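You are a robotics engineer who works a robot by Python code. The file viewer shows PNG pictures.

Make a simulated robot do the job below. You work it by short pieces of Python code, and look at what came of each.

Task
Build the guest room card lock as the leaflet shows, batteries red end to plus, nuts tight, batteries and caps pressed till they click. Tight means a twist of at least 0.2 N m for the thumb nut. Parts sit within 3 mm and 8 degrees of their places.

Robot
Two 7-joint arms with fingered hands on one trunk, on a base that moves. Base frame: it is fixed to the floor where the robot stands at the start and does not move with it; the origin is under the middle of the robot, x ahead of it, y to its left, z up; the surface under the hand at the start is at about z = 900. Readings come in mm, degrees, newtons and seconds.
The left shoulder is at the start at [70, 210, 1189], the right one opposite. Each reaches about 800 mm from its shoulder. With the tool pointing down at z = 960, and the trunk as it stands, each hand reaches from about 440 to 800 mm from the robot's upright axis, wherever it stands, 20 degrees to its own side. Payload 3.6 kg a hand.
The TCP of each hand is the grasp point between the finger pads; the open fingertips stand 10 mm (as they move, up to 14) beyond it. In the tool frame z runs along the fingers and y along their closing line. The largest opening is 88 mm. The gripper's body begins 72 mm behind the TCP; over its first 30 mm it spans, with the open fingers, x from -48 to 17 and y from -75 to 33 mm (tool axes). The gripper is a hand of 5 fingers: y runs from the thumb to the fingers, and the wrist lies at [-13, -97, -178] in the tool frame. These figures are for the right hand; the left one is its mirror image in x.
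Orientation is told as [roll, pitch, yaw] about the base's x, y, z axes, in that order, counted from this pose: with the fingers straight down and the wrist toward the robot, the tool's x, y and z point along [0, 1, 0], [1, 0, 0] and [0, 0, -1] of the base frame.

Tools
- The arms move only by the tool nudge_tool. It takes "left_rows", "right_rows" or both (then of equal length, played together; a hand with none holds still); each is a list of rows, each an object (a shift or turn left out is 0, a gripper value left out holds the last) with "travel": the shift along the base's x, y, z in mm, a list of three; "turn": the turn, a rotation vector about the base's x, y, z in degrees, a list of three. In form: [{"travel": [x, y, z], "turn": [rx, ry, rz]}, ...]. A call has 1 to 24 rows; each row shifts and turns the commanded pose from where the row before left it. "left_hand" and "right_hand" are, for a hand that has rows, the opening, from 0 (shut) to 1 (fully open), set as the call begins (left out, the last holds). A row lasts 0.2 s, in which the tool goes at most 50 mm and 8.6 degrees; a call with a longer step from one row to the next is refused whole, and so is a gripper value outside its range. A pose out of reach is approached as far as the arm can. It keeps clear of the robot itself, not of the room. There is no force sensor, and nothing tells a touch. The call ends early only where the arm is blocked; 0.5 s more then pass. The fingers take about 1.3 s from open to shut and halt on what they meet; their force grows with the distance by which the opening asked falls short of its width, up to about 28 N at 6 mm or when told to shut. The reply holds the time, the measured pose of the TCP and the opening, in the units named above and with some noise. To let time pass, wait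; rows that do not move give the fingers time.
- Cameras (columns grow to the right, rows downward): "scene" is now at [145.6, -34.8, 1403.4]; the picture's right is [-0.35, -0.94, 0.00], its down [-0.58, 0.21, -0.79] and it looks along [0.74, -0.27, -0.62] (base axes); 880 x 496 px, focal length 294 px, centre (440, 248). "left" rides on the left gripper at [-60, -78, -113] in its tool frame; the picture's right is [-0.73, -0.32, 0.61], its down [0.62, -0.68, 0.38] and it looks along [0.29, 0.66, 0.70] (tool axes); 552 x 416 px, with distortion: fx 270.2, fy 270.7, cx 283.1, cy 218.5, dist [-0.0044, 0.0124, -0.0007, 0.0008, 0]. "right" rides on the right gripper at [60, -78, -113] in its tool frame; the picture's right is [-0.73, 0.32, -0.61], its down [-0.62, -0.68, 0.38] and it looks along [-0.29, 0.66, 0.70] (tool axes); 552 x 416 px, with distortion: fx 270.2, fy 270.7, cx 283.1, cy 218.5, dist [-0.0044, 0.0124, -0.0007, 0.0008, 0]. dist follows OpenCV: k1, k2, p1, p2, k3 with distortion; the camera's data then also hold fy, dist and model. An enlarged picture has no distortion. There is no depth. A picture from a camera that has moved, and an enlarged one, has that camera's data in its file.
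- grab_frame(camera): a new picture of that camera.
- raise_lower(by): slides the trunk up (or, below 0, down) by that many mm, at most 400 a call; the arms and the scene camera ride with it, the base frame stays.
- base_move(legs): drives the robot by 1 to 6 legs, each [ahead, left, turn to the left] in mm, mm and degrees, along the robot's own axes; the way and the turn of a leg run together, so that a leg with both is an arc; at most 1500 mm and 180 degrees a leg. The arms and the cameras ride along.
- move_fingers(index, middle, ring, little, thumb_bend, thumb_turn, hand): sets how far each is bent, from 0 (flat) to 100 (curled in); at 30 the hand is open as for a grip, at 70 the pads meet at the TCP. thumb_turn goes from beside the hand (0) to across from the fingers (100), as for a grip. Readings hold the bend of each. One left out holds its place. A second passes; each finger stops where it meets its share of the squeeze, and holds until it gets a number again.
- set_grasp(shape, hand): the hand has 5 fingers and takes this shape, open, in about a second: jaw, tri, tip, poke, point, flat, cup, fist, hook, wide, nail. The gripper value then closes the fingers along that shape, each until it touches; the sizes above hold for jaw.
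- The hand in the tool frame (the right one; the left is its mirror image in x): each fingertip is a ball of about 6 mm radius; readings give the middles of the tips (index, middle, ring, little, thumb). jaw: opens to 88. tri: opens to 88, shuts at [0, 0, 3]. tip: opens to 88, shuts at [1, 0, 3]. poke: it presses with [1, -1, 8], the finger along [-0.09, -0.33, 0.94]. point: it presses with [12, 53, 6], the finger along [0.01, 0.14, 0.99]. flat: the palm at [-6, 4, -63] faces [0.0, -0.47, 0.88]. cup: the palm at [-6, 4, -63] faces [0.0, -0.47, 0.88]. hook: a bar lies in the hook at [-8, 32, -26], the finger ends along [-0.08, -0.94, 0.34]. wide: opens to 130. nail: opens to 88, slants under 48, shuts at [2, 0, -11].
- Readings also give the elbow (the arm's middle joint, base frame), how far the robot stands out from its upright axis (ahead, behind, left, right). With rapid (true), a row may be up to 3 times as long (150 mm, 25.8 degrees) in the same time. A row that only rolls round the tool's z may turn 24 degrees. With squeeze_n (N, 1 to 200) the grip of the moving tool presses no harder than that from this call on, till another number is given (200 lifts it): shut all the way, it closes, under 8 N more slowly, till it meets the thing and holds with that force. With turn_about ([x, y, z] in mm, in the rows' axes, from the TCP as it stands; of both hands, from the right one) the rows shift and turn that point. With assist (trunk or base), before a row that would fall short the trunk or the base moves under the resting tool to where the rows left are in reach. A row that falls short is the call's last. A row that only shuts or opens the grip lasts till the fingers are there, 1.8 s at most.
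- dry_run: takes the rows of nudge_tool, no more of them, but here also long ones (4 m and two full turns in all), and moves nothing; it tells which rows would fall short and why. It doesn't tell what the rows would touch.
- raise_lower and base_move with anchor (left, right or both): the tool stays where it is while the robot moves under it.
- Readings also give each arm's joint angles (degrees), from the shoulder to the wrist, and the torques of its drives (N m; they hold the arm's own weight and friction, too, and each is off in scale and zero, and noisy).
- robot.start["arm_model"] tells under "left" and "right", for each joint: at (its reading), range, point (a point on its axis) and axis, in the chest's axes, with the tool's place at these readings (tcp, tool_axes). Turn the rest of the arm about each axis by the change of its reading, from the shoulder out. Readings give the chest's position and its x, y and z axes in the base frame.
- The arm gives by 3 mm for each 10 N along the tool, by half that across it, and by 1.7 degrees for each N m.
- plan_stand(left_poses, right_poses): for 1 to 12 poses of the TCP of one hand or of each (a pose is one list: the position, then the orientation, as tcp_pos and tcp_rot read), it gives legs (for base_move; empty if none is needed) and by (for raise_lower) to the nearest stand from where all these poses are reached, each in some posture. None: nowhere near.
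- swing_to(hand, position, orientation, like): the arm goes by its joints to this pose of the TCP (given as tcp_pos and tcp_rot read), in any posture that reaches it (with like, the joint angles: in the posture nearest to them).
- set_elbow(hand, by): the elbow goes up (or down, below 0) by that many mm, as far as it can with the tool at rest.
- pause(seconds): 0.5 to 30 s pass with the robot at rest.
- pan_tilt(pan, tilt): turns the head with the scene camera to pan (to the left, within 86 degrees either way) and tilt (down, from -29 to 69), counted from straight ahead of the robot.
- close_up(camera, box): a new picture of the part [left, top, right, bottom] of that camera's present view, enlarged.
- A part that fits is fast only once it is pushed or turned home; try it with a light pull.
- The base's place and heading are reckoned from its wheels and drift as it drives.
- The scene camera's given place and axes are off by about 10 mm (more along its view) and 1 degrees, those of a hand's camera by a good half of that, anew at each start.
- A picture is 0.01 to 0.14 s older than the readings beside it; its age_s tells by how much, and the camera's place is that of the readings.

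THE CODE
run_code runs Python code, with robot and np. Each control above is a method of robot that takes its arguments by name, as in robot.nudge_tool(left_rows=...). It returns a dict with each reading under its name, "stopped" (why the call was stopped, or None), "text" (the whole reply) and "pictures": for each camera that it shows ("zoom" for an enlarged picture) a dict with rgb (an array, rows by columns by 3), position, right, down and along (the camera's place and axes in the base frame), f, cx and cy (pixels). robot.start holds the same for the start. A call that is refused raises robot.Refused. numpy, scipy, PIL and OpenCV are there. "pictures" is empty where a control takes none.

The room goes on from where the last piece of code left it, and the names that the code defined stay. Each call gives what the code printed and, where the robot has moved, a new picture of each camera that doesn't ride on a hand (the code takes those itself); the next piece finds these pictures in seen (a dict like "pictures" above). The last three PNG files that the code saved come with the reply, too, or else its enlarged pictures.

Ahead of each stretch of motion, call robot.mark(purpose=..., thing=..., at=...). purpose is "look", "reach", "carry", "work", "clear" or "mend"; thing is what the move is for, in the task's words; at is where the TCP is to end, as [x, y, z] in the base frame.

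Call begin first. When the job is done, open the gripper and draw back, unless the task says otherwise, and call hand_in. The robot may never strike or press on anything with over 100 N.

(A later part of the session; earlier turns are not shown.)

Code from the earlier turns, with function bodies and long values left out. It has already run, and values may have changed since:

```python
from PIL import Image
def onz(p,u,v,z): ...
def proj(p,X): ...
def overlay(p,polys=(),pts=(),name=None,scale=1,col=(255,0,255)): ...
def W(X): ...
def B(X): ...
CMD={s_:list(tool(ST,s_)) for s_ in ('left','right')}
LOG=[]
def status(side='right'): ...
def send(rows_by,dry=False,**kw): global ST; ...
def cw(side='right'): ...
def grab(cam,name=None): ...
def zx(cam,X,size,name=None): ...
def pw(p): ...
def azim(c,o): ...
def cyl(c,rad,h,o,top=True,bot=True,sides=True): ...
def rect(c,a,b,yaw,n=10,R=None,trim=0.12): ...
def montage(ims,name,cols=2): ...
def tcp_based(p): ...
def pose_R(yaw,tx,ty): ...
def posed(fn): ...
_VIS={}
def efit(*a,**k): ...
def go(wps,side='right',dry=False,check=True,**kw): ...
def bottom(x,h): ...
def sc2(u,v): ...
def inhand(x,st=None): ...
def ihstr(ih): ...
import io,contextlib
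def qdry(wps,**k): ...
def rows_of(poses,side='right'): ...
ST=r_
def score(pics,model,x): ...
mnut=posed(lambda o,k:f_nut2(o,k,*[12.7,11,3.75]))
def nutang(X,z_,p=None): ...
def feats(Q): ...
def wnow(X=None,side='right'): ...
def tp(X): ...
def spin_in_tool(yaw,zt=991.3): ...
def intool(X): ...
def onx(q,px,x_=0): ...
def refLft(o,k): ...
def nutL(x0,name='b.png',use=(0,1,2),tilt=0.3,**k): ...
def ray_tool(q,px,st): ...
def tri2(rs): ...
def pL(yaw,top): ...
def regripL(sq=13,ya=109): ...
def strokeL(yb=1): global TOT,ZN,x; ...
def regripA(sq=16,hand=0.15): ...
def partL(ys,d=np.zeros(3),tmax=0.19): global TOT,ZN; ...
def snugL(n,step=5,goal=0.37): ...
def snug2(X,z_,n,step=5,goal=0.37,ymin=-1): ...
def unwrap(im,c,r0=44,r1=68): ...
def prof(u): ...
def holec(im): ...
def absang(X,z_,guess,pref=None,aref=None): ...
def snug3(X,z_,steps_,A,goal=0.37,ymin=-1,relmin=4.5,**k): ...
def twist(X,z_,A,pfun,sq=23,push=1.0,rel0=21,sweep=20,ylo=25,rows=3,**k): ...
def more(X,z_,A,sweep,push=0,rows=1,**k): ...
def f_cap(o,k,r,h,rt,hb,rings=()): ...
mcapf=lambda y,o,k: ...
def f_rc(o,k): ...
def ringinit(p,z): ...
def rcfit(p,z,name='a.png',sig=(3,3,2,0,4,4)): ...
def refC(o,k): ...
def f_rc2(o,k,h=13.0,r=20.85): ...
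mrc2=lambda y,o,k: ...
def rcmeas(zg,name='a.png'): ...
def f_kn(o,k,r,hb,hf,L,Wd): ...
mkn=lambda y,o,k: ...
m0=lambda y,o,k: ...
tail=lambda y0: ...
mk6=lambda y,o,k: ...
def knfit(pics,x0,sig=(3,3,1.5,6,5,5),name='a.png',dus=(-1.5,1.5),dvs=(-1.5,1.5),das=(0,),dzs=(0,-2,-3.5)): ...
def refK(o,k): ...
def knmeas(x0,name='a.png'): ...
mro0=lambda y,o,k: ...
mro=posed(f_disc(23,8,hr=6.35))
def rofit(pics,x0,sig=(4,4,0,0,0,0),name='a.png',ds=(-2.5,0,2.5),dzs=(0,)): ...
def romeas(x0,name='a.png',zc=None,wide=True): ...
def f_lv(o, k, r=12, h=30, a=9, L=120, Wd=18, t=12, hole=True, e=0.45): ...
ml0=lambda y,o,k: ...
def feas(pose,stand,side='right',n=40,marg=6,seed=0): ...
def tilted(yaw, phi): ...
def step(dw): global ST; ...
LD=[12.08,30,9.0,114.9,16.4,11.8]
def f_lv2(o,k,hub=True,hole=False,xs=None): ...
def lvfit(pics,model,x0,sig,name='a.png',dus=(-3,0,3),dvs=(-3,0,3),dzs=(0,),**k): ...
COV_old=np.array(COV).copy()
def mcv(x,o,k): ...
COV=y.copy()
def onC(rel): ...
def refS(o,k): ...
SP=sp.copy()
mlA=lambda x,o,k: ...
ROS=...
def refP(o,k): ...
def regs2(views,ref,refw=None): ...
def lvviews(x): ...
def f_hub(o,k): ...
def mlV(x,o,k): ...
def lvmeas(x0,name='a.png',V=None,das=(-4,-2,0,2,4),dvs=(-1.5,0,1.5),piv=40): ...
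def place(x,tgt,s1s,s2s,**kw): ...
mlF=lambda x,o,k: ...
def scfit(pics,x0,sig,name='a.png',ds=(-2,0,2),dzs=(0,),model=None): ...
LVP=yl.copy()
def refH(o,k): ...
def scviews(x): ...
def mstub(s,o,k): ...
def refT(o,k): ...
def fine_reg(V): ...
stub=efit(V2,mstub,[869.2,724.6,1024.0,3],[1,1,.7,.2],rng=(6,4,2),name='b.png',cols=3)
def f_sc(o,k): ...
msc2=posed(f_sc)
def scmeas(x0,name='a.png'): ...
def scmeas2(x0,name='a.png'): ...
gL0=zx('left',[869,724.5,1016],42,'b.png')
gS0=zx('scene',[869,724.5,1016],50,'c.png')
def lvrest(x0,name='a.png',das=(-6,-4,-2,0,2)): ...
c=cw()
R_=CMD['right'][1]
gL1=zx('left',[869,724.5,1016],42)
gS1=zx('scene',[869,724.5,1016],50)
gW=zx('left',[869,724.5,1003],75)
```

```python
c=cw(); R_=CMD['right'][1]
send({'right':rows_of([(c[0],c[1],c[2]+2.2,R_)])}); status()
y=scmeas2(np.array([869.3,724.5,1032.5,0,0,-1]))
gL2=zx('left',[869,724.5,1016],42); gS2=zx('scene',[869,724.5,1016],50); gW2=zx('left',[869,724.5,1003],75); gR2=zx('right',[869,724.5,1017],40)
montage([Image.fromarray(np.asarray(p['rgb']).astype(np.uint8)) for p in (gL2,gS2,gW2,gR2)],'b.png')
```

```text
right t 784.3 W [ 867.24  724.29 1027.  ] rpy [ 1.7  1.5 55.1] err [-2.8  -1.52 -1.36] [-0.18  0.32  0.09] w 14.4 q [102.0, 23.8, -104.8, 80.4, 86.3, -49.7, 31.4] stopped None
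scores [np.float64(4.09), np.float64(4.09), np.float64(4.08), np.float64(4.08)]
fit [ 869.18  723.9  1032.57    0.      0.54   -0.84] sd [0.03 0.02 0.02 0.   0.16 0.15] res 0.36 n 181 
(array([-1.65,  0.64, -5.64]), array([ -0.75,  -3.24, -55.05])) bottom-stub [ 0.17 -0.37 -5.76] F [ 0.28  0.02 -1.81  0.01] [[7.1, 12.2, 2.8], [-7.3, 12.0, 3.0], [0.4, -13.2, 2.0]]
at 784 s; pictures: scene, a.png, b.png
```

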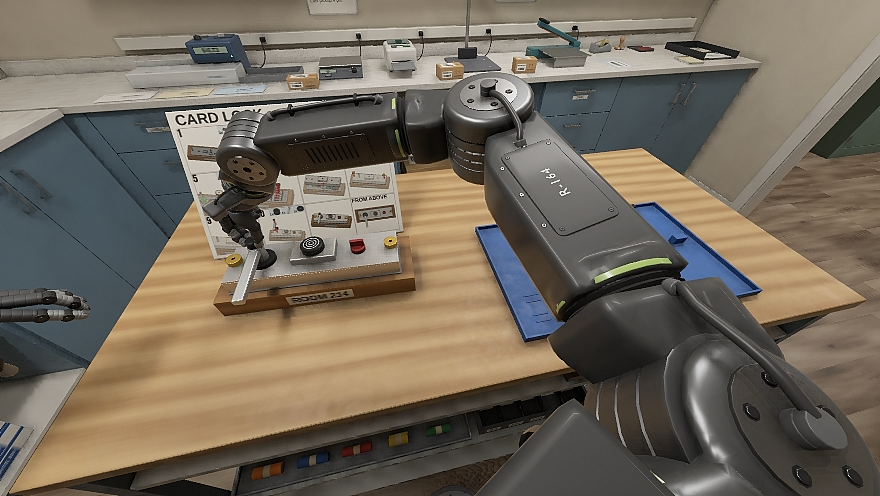

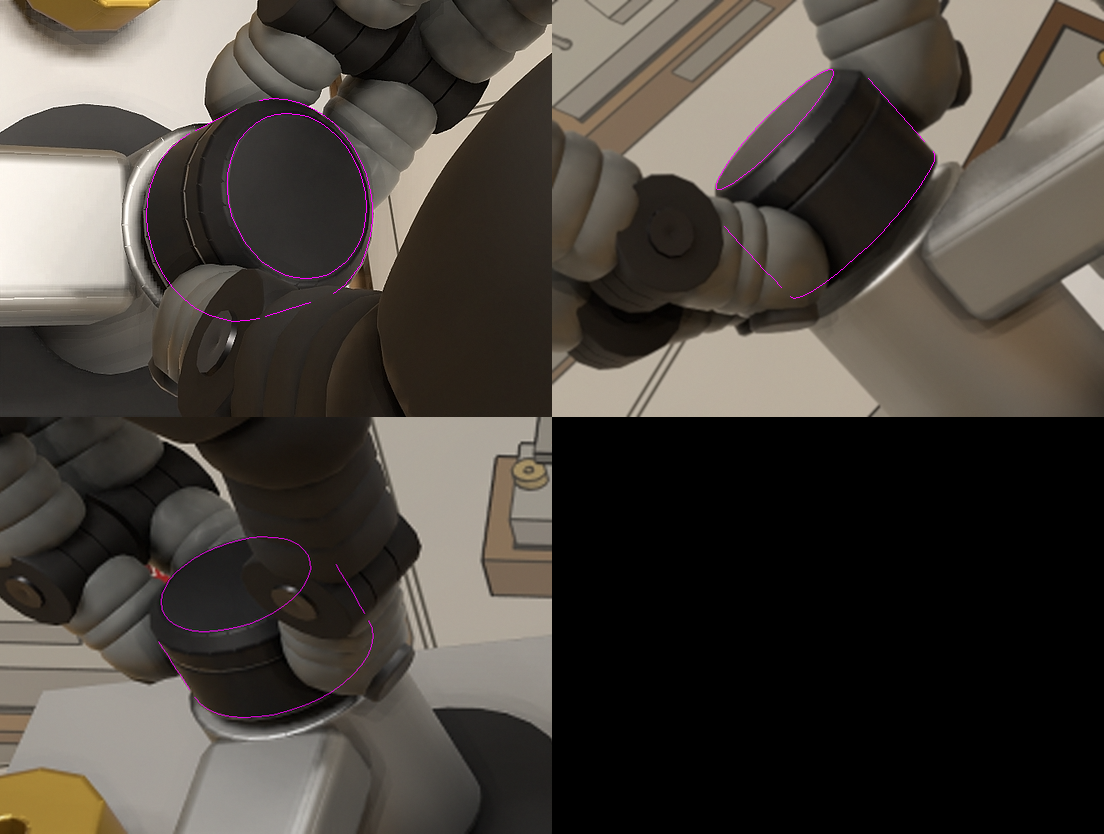

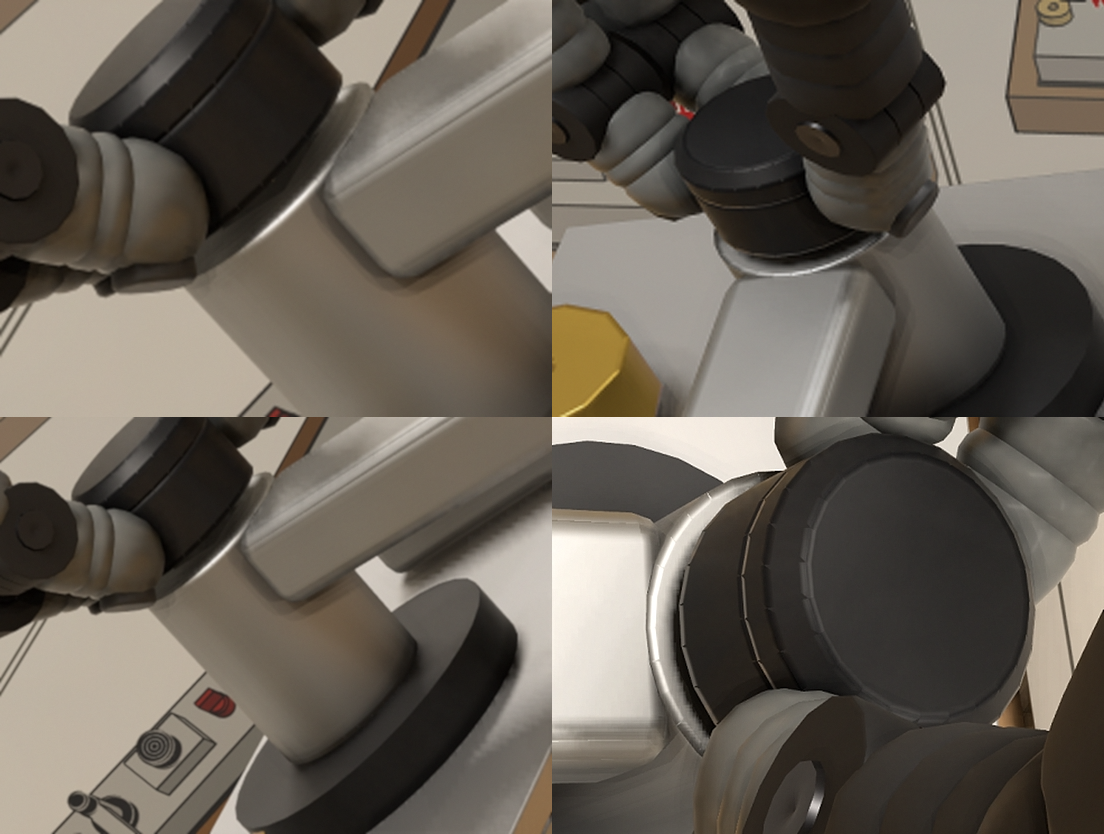

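```python
acc=[]
for i in range(4):
    g=zx('left',[869,724.5,1017.5],30); acc.append(np.asarray(g['rgb']).astype(float))
m=np.mean(acc,0); en=(np.clip(m/110,0,1)**0.6*255).astype(np.uint8)
with contextlib.redirect_stdout(io.StringIO()): Vv=regs2([('left',([SP[0],SP[1],1003],110),[([869,724.5,1017.5],30)])],refH)
q=Vv[0]; o=q['position']; print('elev',np.degrees(np.arctan2(o[2]-1017,np.hypot(*(o[:2]-[869,724.5])))),'az',azim(np.array([869,724.5,1017]),o))
cur=rect([868.9,724.2,1016.6],9,9,-2.5,n=8,trim=0)
im2=overlay(dict(q,rgb=(np.clip(np.asarray(q['rgb'])/110,0,1)**0.6*255)),[proj(q,c) for c in cur])
montage([Image.fromarray(en),im2],'a.png')
# the log round the spindle's insertion
for s_,p_,R_,r_ in LOG:
    w=W(p_)
    if s_=='right' and r_['clock']<135 and abs(w[1]-722)<25 and abs(w[0]-866)<25: print(r_['clock'],w.round(1),r_['right_gripper_width'],end=' | ')
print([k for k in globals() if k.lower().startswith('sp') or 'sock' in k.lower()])
z_=robot.close_up(camera='scene',box=[225,135,300,177])['pictures']['zoom']; Image.fromarray(np.asarray(z_['rgb']).astype(np.uint8)).save('b.png')
```

```text
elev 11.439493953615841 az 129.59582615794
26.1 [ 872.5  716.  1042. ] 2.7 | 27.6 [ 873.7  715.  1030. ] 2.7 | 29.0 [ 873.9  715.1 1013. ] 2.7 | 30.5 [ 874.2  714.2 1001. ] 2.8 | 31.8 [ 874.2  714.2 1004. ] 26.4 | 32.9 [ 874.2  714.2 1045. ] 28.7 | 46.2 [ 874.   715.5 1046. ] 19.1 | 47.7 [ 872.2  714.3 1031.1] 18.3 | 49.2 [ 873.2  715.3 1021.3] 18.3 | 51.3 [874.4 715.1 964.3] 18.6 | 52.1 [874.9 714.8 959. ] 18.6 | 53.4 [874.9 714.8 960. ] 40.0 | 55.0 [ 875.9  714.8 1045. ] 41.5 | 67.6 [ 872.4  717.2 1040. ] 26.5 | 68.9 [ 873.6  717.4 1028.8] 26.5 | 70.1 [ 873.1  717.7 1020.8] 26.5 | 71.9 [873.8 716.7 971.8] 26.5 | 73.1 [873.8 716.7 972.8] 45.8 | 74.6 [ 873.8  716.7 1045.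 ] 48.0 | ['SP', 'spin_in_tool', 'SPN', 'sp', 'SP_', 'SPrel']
at 784 s; pictures: a.png, b.png
```

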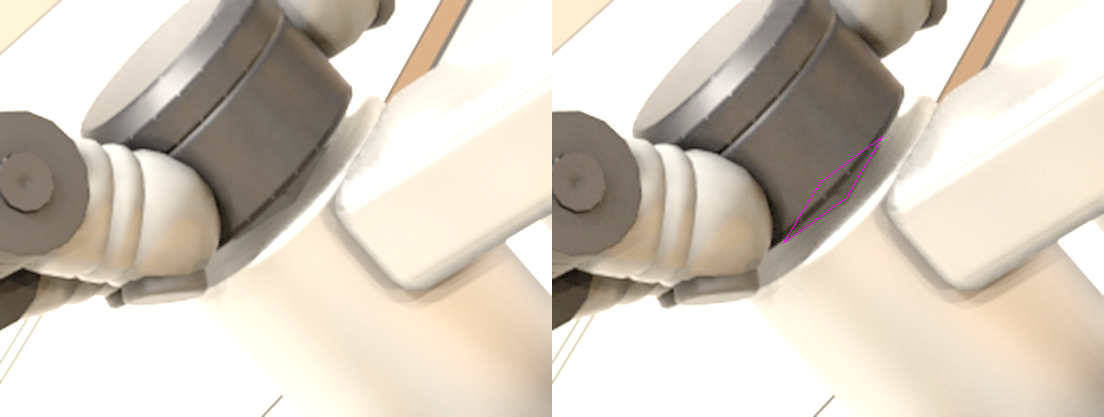

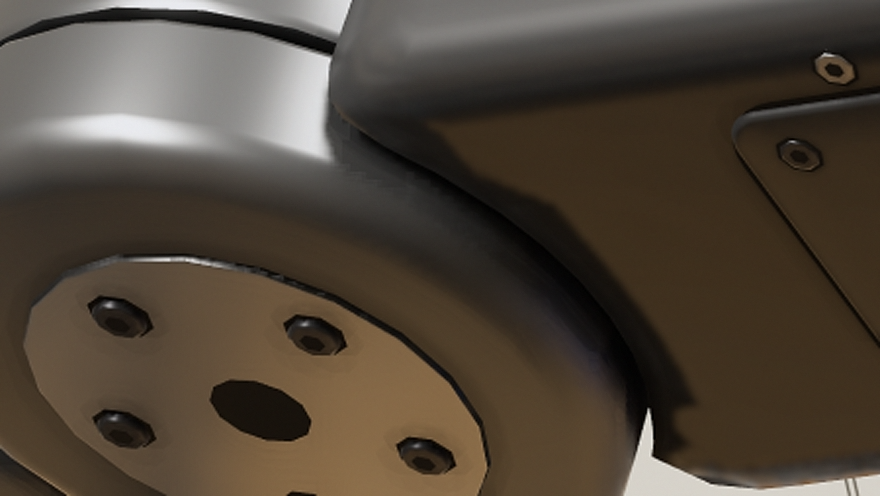

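```python
c=cw(); R_=CMD['right'][1]
send({'right':rows_of([(c[0],c[1],c[2]+2.5,R_)])}); status(); print(wnow())
g=zx('left',[869,724.5,1018],30); en=(np.clip(np.asarray(g['rgb'])/140,0,1)**0.7*255).astype(np.uint8)
gS3=zx('scene',[869,724.5,1016],50); gW3=zx('left',[869,724.5,1003],75); gR3=zx('right',[869,724.5,1017],40)
montage([Image.fromarray(en)]+[Image.fromarray(np.asarray(p['rgb']).astype(np.uint8)) for p in (gS3,gW3,gR3)],'b.png')
```

```text
right t 784.9 W [ 867.7   725.16 1029.6 ] rpy [ 1.7  1.5 55.1] err [-2.34 -0.64 -1.26] [-0.18  0.32  0.09] w 14.4 q [102.3, 23.6, -104.7, 80.1, 86.6, -50.0, 31.3] stopped None
[ 0.6   1.76 -3.5  -0.02]
at 785 s; pictures: scene, b.png
```

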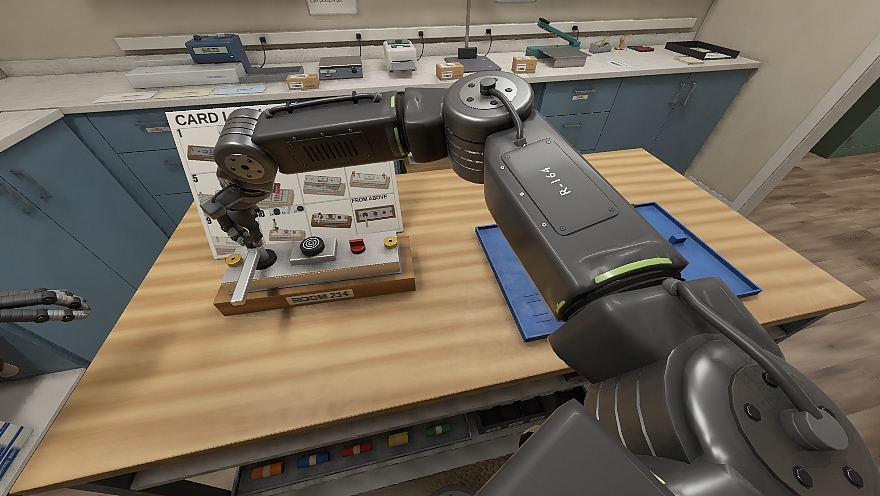

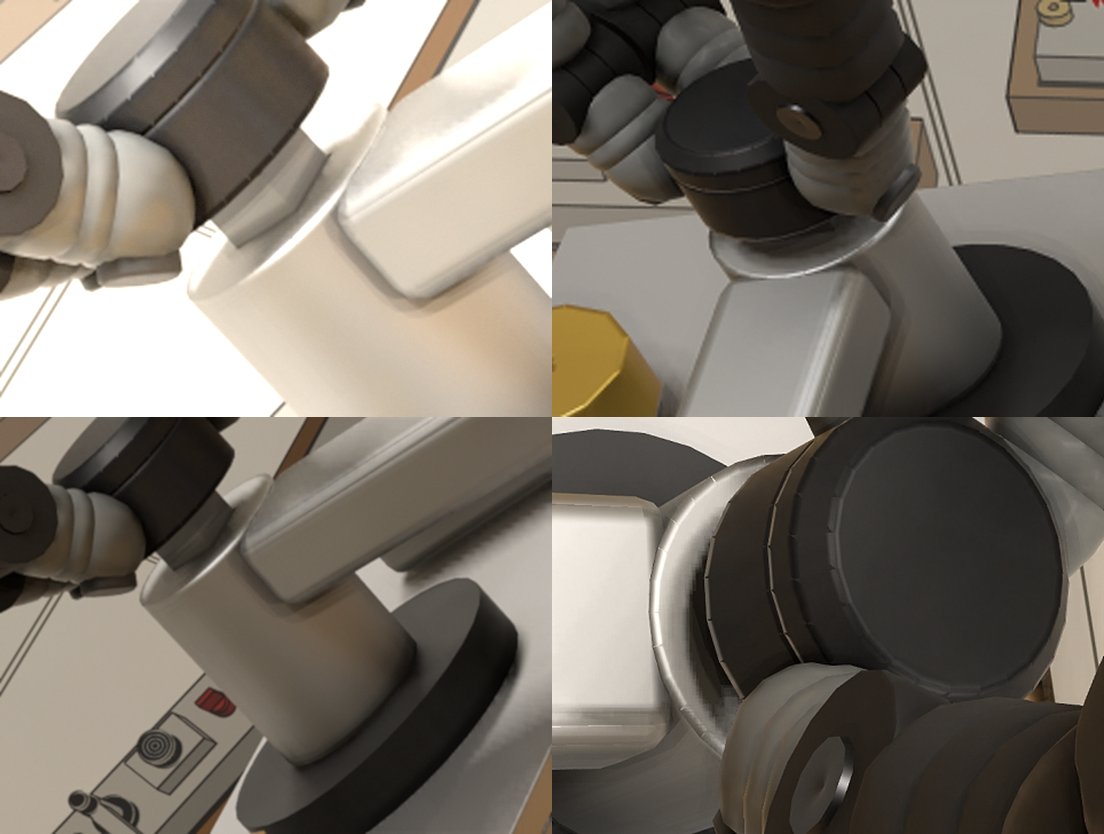

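```python
c=cw(); R_=CMD['right'][1]
send({'right':rows_of([(c[0]+0.4,c[1]+0.2,c[2]-dz,R_) for dz in (2.5,5.5,8,9.5)])}); status()
y=scmeas2(np.array([869.3,724.5,1030.6,0,0,-1]))
gL2=zx('left',[869,724.5,1016],42); gW2=zx('left',[869,724.5,1003],75)
montage([Image.fromarray(np.asarray(p['rgb']).astype(np.uint8)) for p in (gL2,gW2)],'b.png')
yl=lvrest(LVP,name='c.png',das=(-3,-2,-1,0,1,2))
```

```text
right t 786.0 W [ 869.41  725.06 1024.5 ] rpy [ 1.7  1.4 55. ] err [-1.03 -0.95  3.14] [-0.1   0.27 -0.01] w 14.4 q [101.5, 23.6, -104.8, 80.0, 85.9, -49.4, 31.3] stopped None
scores [np.float64(4.0), np.float64(3.77), np.float64(3.66), np.float64(3.54)]
fit [ 869.85  724.8  1030.67    0.      0.05   -0.06] sd [0.03 0.03 0.02 0.   0.16 0.15] res 0.45 n 185 
(array([-0.32, -0.12, -6.18]), array([ -0.87,  -2.18, -54.97])) bottom-stub [ 0.64  0.41 -7.67] F [ 0.73 -0.49  8.35  0.1 ] [[7.1, 12.2, 2.8], [-7.3, 12.0, 3.0], [0.4, -13.2, 2.0]]
scores [np.float64(3.74), np.float64(3.55), np.float64(3.47), np.float64(3.12)]
fit [ 868.47  724.4  1016.64   -4.73    1.87   -3.54] sd [0.08 0.08 0.06 0.06 0.23 0.06] res 0.49 n 162 
in cover frame: hub top [-1.84 93.09 38.54] yaw -1.9 tilt [ 1.9 -3.5]
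at 786 s; pictures: scene, a.png, b.png, c.png
```

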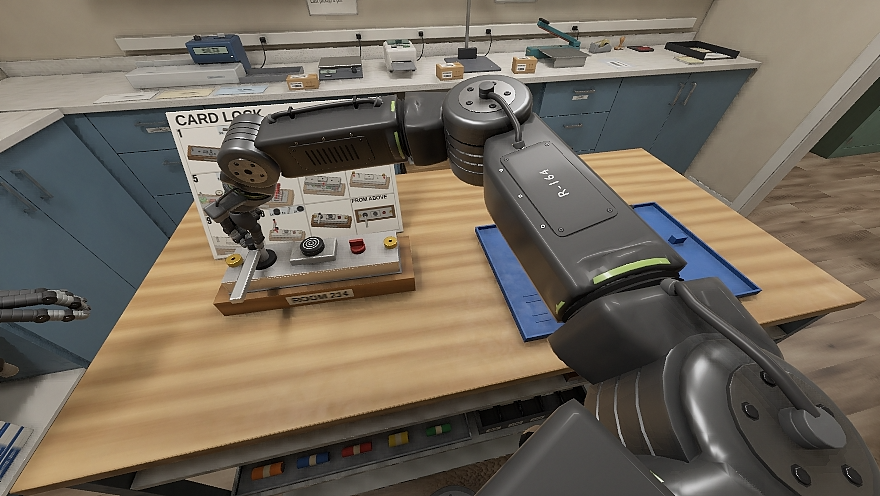

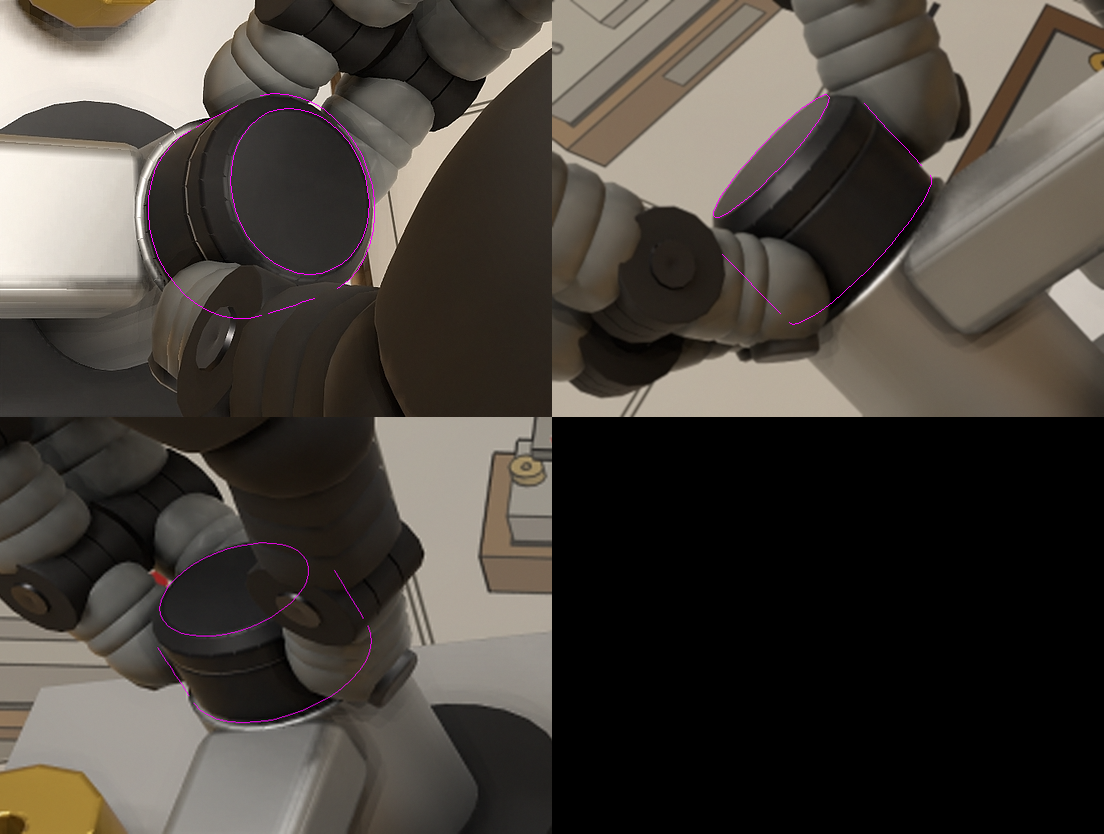

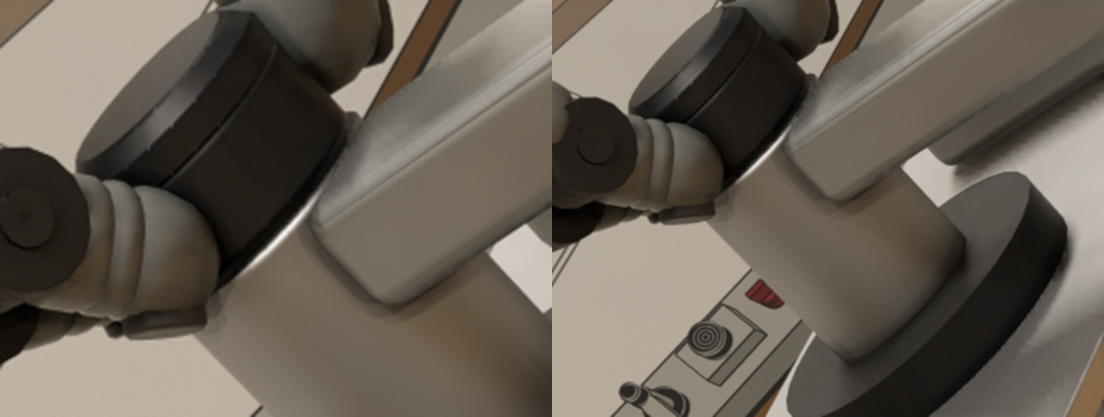

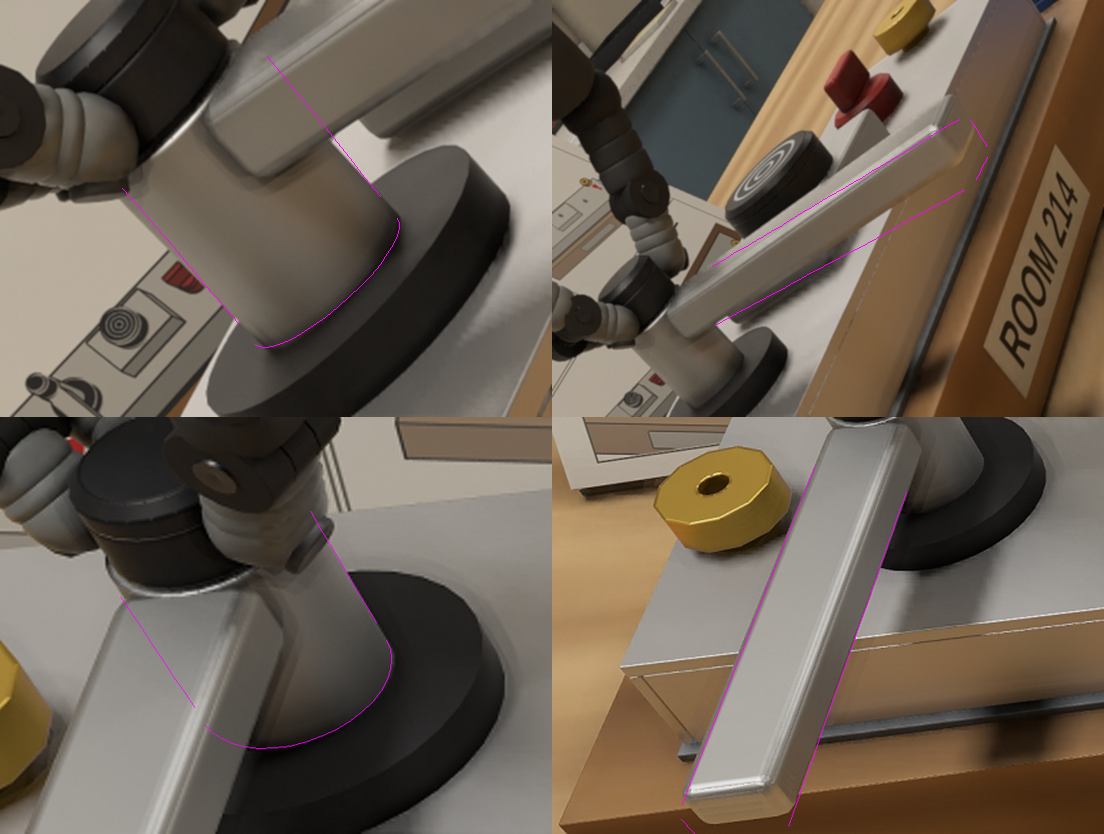

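```python
c=cw(); R_=CMD['right'][1]
robot.mark(purpose='clear',thing='small black cap',at=B([790,380,1110]).tolist())
send({'right':rows_of([(c[0],c[1],c[2]+2.8,R_)])}); print(wnow())
c=cw()
send({'right':rows_of([(c[0],c[1],c[2]+dz,R_) for dz in (0,0,1,8,22)]+[(c[0]-2,c[1]-8,c[2]+42,55)])},right_hand=0.5); status()
wp=[(850,640,1095,52),(800,380,1110,42)]
print(qdry(wp))
gR=grab('right','a.png')
yl=lvrest(np.r_[869.3,724.5,1016.5,-2.5,0,-1.5],name='c.png',das=(-2,-1,0,1,2))
gL2=zx('left',[869,724.5,1008],75,'b.png')
```

```text
[2.   1.97 0.7  0.11]
right t 789.3 W [ 868.42  716.38 1067.4 ] rpy [ 0.5  0.4 55.1] err [-0.02 -1.62  1.24] [-0.04  0.64  0.1 ] w 44.2 q [105.2, 25.5, -102.5, 82.5, 86.5, -53.2, 31.2] stopped None
(True, '10 rows: every row is in reach\n')
scores [np.float64(5.2), np.float64(5.13), np.float64(5.13), np.float64(5.03)]
fit [ 868.37  725.24 1017.11   -2.86   -0.16   -2.5 ] sd [0.05 0.07 0.04 0.05 0.19 0.04] res 0.4 n 195 
in cover frame: hub top [-1.98 93.91 39.01] yaw 0.0 tilt [-0.2 -2.5]
at 789 s; pictures: scene, a.png, c.png, b.png
```

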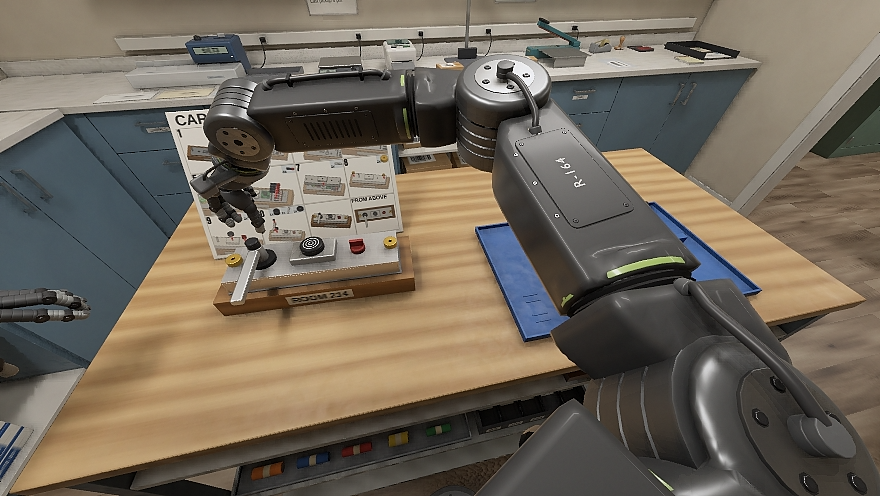

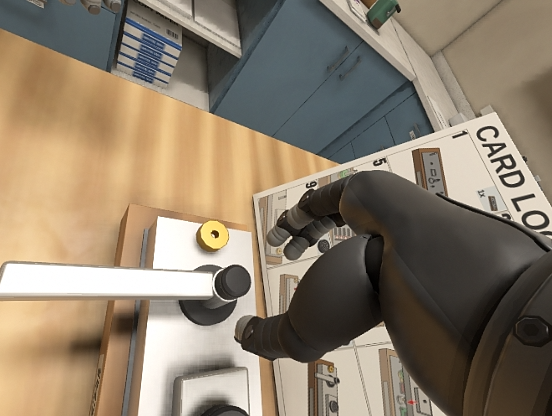

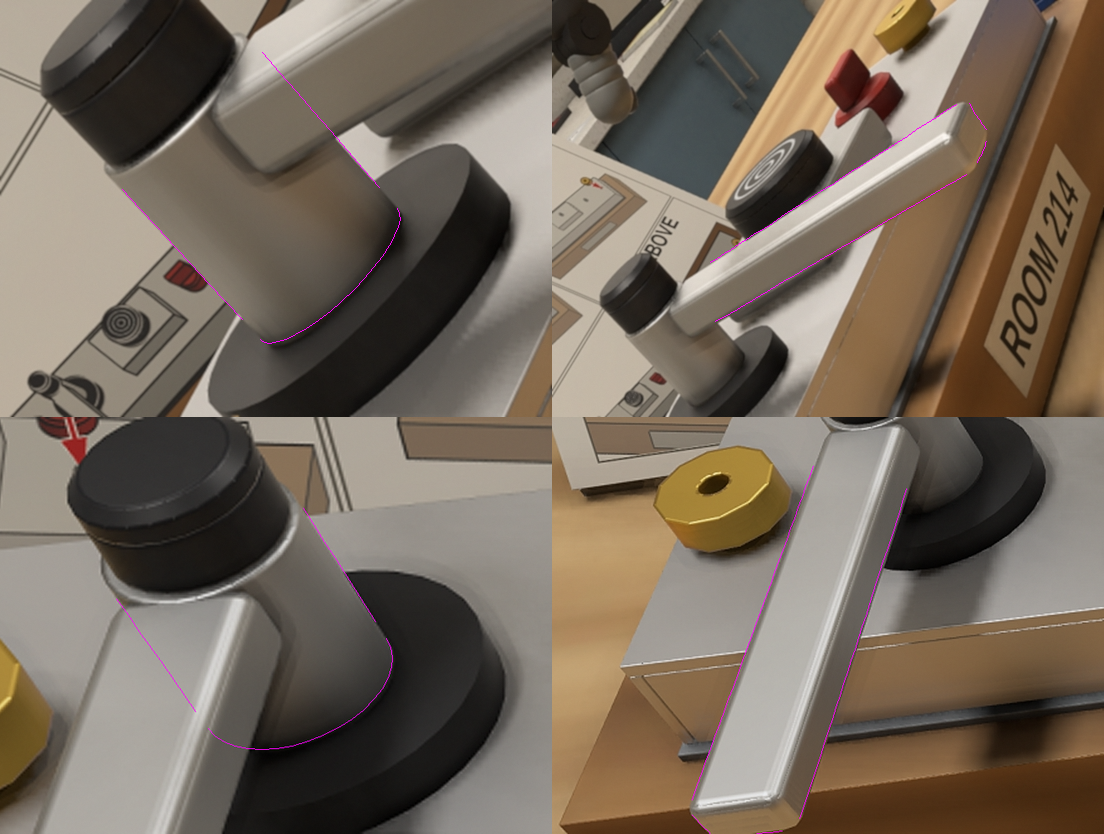

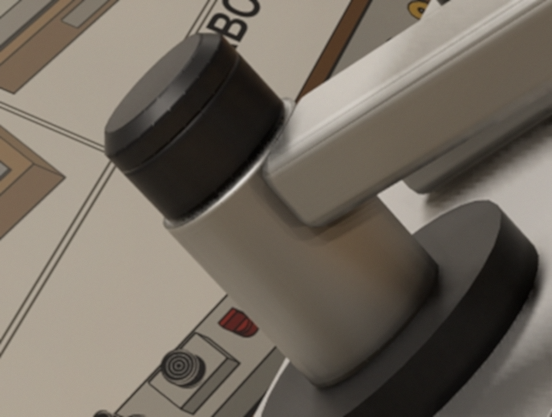

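```python
robot.mark(purpose='clear',thing='card lock',at=B([800,380,1110]).tolist())
go(wp,hand=1.0)
sE=zx('scene',[866,631,975],440,'a.png')
z_=robot.close_up(camera='scene',box=[300,190,405,245])['pictures']['zoom']; Image.fromarray(np.asarray(z_['rgb']).astype(np.uint8)).save('b.png')
rE=zx('right',[866,600,985],330); lE=zx('left',[866,660,985],260)
montage([Image.fromarray(np.asarray(p['rgb']).astype(np.uint8)) for p in (rE,lE)],'c.png')
```

```text
right t 791.9 W [ 799.61  376.93 1109.4 ] rpy [ 0.5  0.4 42.1] err [-0.4  -3.07 -0.6 ] [0.1  0.63 0.1 ] w 83.8 q [122.0, 89.6, -100.8, 129.1, 89.4, -72.3, 24.4] stopped None
at 792 s; pictures: scene, a.png, b.png, c.png
```

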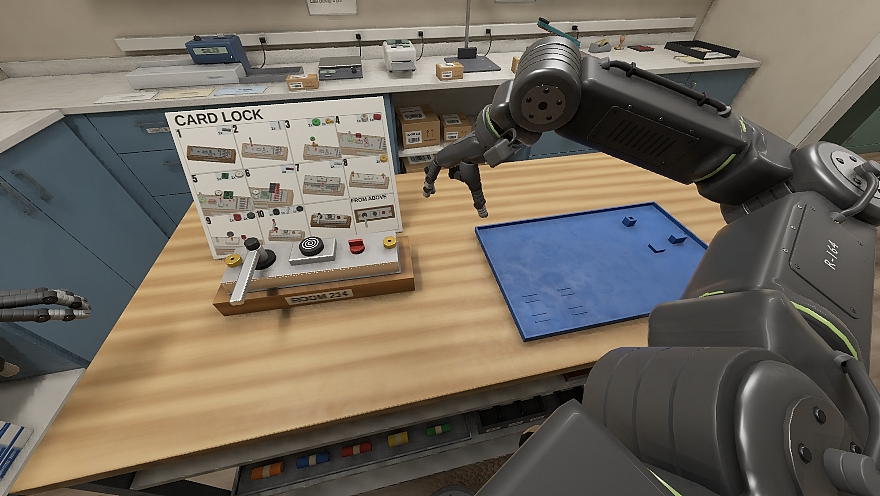

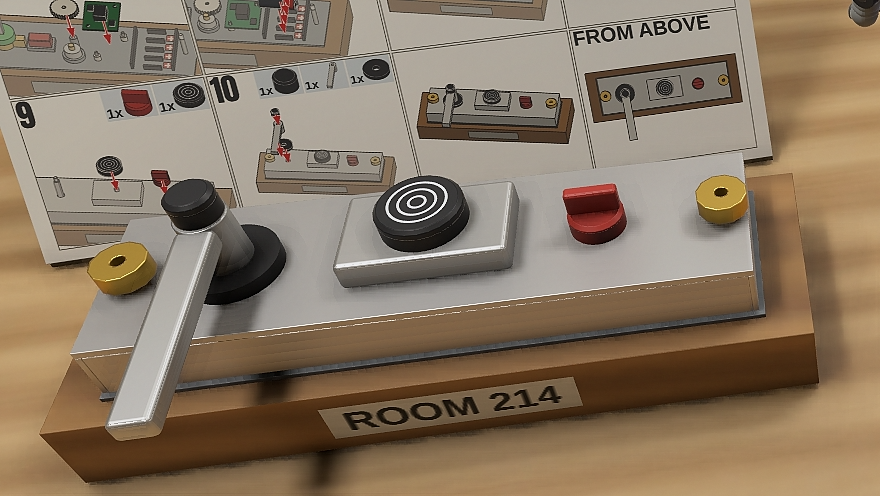

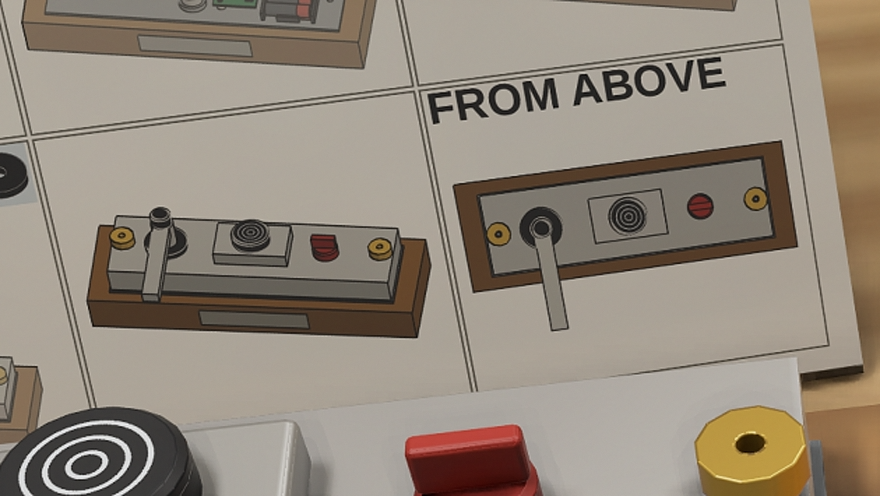

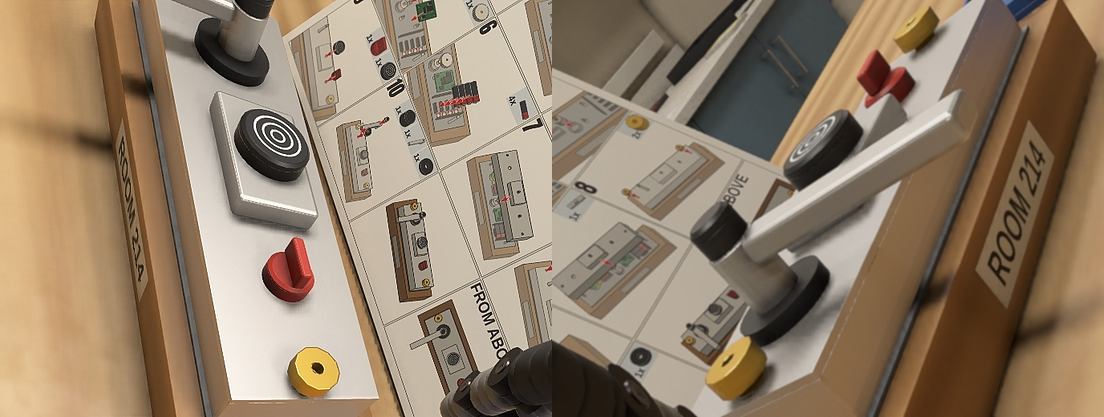

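```python
def tonew(p): return onC(pose_R(*COV_old[3:6]).T@(np.array(p)-COV_old[:3]))
ims=[]
for nm,p,a0,cams in (('right',[859.4,483.4,992.35],14.2,('right','scene')),('left',[874.64,766.53,992.35],19.2,('scene','left'))):
    X=tonew(p)
    for c_ in cams:
        q=tcp_based(zx(c_,X-[0,0,4],50)); best=None
        for a in (a0-10,a0,a0+10):
            for du in (-1.5,1.5):
                for dv in (-1.5,1.5):
                    y=efit([q],mnut,[X[0]+du,X[1]+dv,X[2],a,0,0],(3,3,0,8,0,0),rng=(12,6,3,1.5),quiet=True); _VIS.clear(); s=score([q],mnut,y)
                    if best is None or s>best[0]: best=(s,y)
        y=best[1]; print(nm,c_,'angle mod 30',round(y[3]%30,1),'expected',a0,'score',round(best[0],2))
        _VIS.clear(); qq=pw(q); ims.append(overlay(qq,[proj(qq,c) for c in mnut(y,qq['position'],0)]))
montage(ims,'a.png'); zx('scene',[790,30,910],520,'b.png');
```

```text
right right angle mod 30 14.2 expected 14.2 score 5.63
right scene angle mod 30 20.6 expected 14.2 score 6.47
left scene angle mod 30 25.0 expected 19.2 score 6.16
left left angle mod 30 23.2 expected 19.2 score 5.03
at 792 s; pictures: a.png, b.png
```

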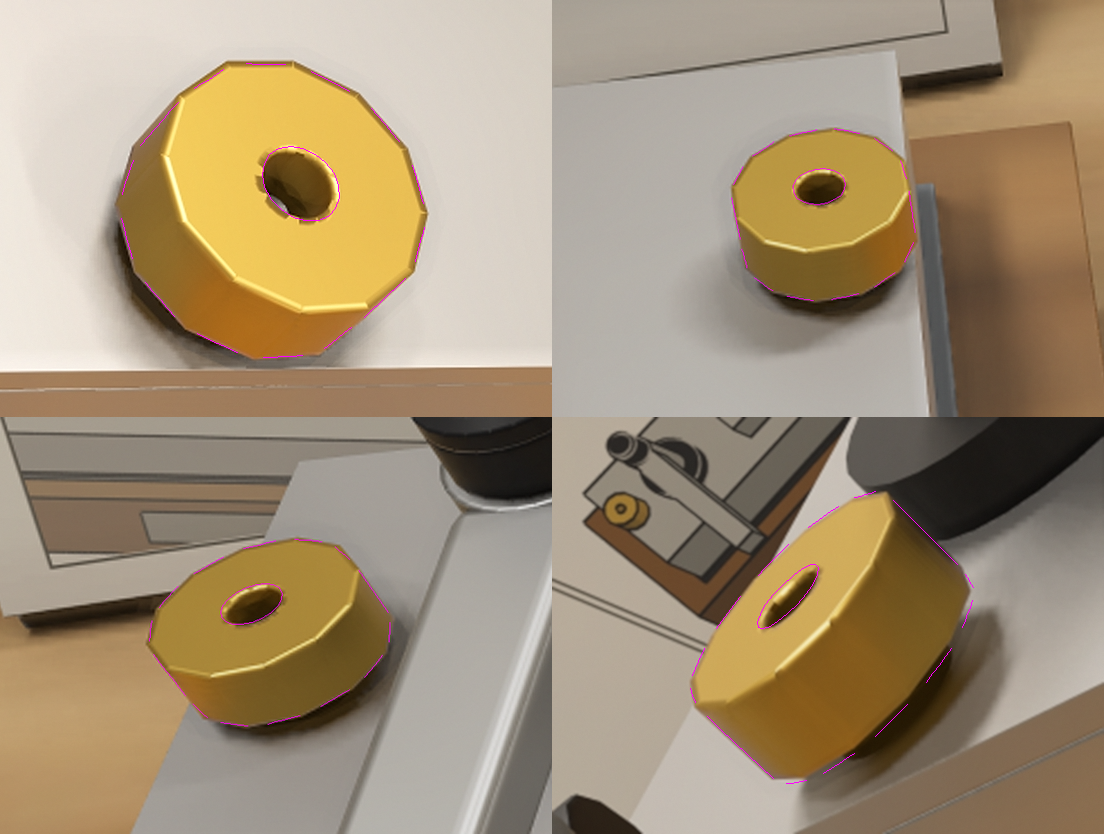

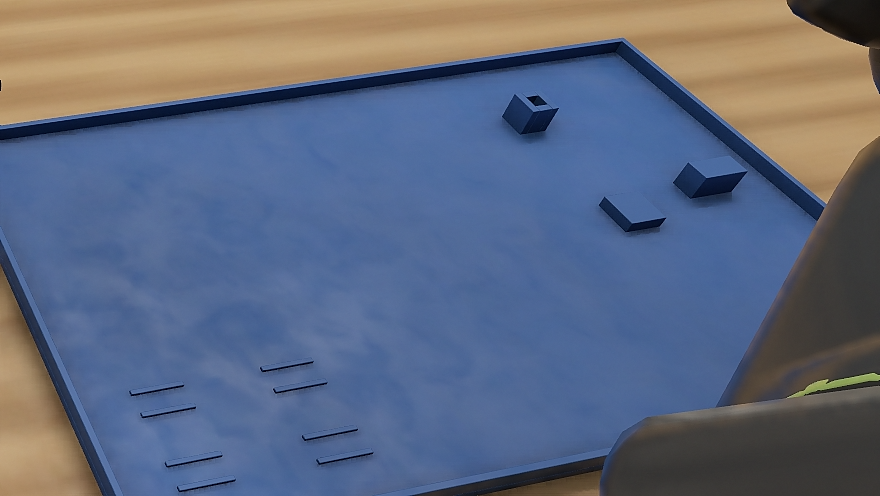

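```python
def cornerang(q,pts,z=992.1):
    P=np.array([onz(q,u,v,z)[:2] for u,v in pts]); d=np.diff(P,axis=0); an=np.degrees(np.arctan2(d[:,1],d[:,0]))
    m=np.degrees(np.angle(np.exp(1j*np.radians((an-15)*12)).mean()))/12
    return round(m%30,1),np.hypot(*d.T).round(1),((an-15)%30).round(1)
Xr=tonew([859.4,483.4,992.35]); Xl=tonew([874.64,766.53,992.35])
qa=pw(tcp_based(zx('right',Xr-[0,0,4],50))); qb=pw(zx('scene',Xr-[0,0,4],50)); qc=pw(zx('scene',Xl-[0,0,4],50)); qd=pw(tcp_based(zx('left',Xl-[0,0,4],50)))
print('right nut, hand cam',cornerang(qa,[(181,97),(166,156),(185,221),(236,279),(303,309),(368,307)]))
print('right nut, scene',cornerang(qb,[sc2(u-552,v) for u,v in [(738,220),(765,241),(806,250),(851,243),(887,223),(908,192)]]))
print('left nut, scene',cornerang(qc,[sc2(u,v-417) for u,v in [(169,672),(213,677),(268,666),(321,639),(354,602)]]))
for q,X,nm in ((qb,Xr,'right/scene'),(qc,Xl,'left/scene'),(qd,Xl,'left/left'),(qa,Xr,'right/right')):
    print(nm,nutang(X[:2],992.35,p=q)[:2])
montage([Image.fromarray(np.asarray(p['rgb']).astype(np.uint8)) for p in (qb,qc)],'a.png',cols=1)
zx('right',Xl-[0,0,4],60,'b.png');
```

```text
right nut, hand cam (np.float64(15.4), array([6.6, 6.4, 6.6, 6.5, 6.5]), array([17.3, 15.5, 14.8, 15.7, 13.9]))
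right nut, scene (np.float64(15.2), array([6.1, 6.3, 6.4, 6.2, 6.8]), array([18.4, 15.8, 15.4, 13.7, 12.6]))
left nut, scene (np.float64(21.4), array([6.4, 6.6, 6.8, 6.9]), array([24.5, 19.8, 18.6, 22.8]))
right/scene (np.float64(15.5), np.float64(0.14))
left/scene (np.float64(20.0), np.float64(0.29))
left/left (np.float64(28.5), np.float64(4.43))
right/right (np.float64(15.5), np.float64(0.11))
at 792 s; pictures: a.png, b.png
```

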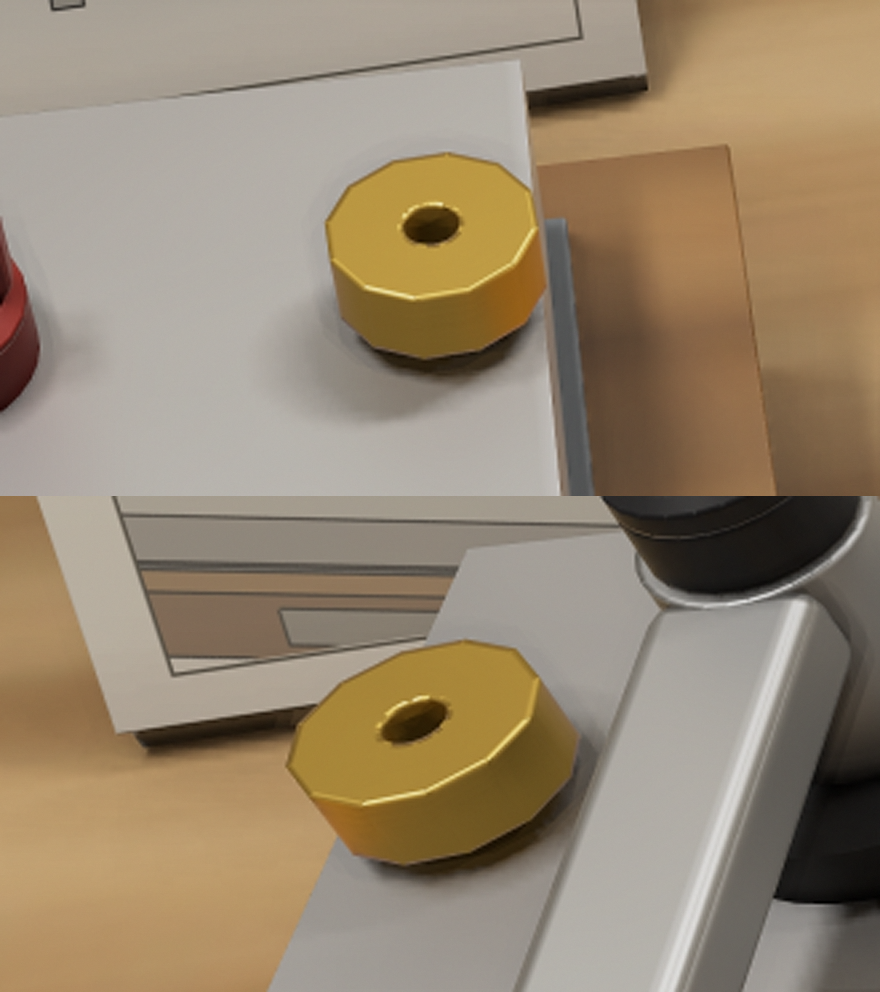

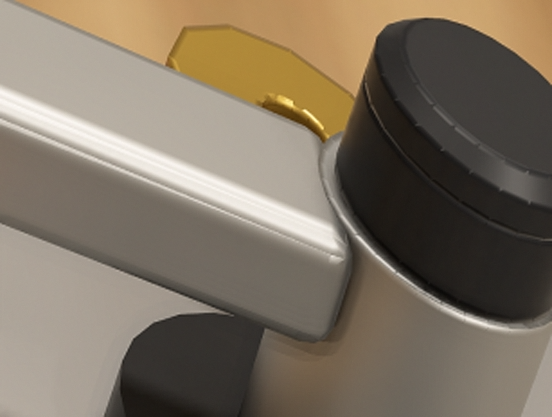

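Request:
hand_in()

```text
Handed in.
```

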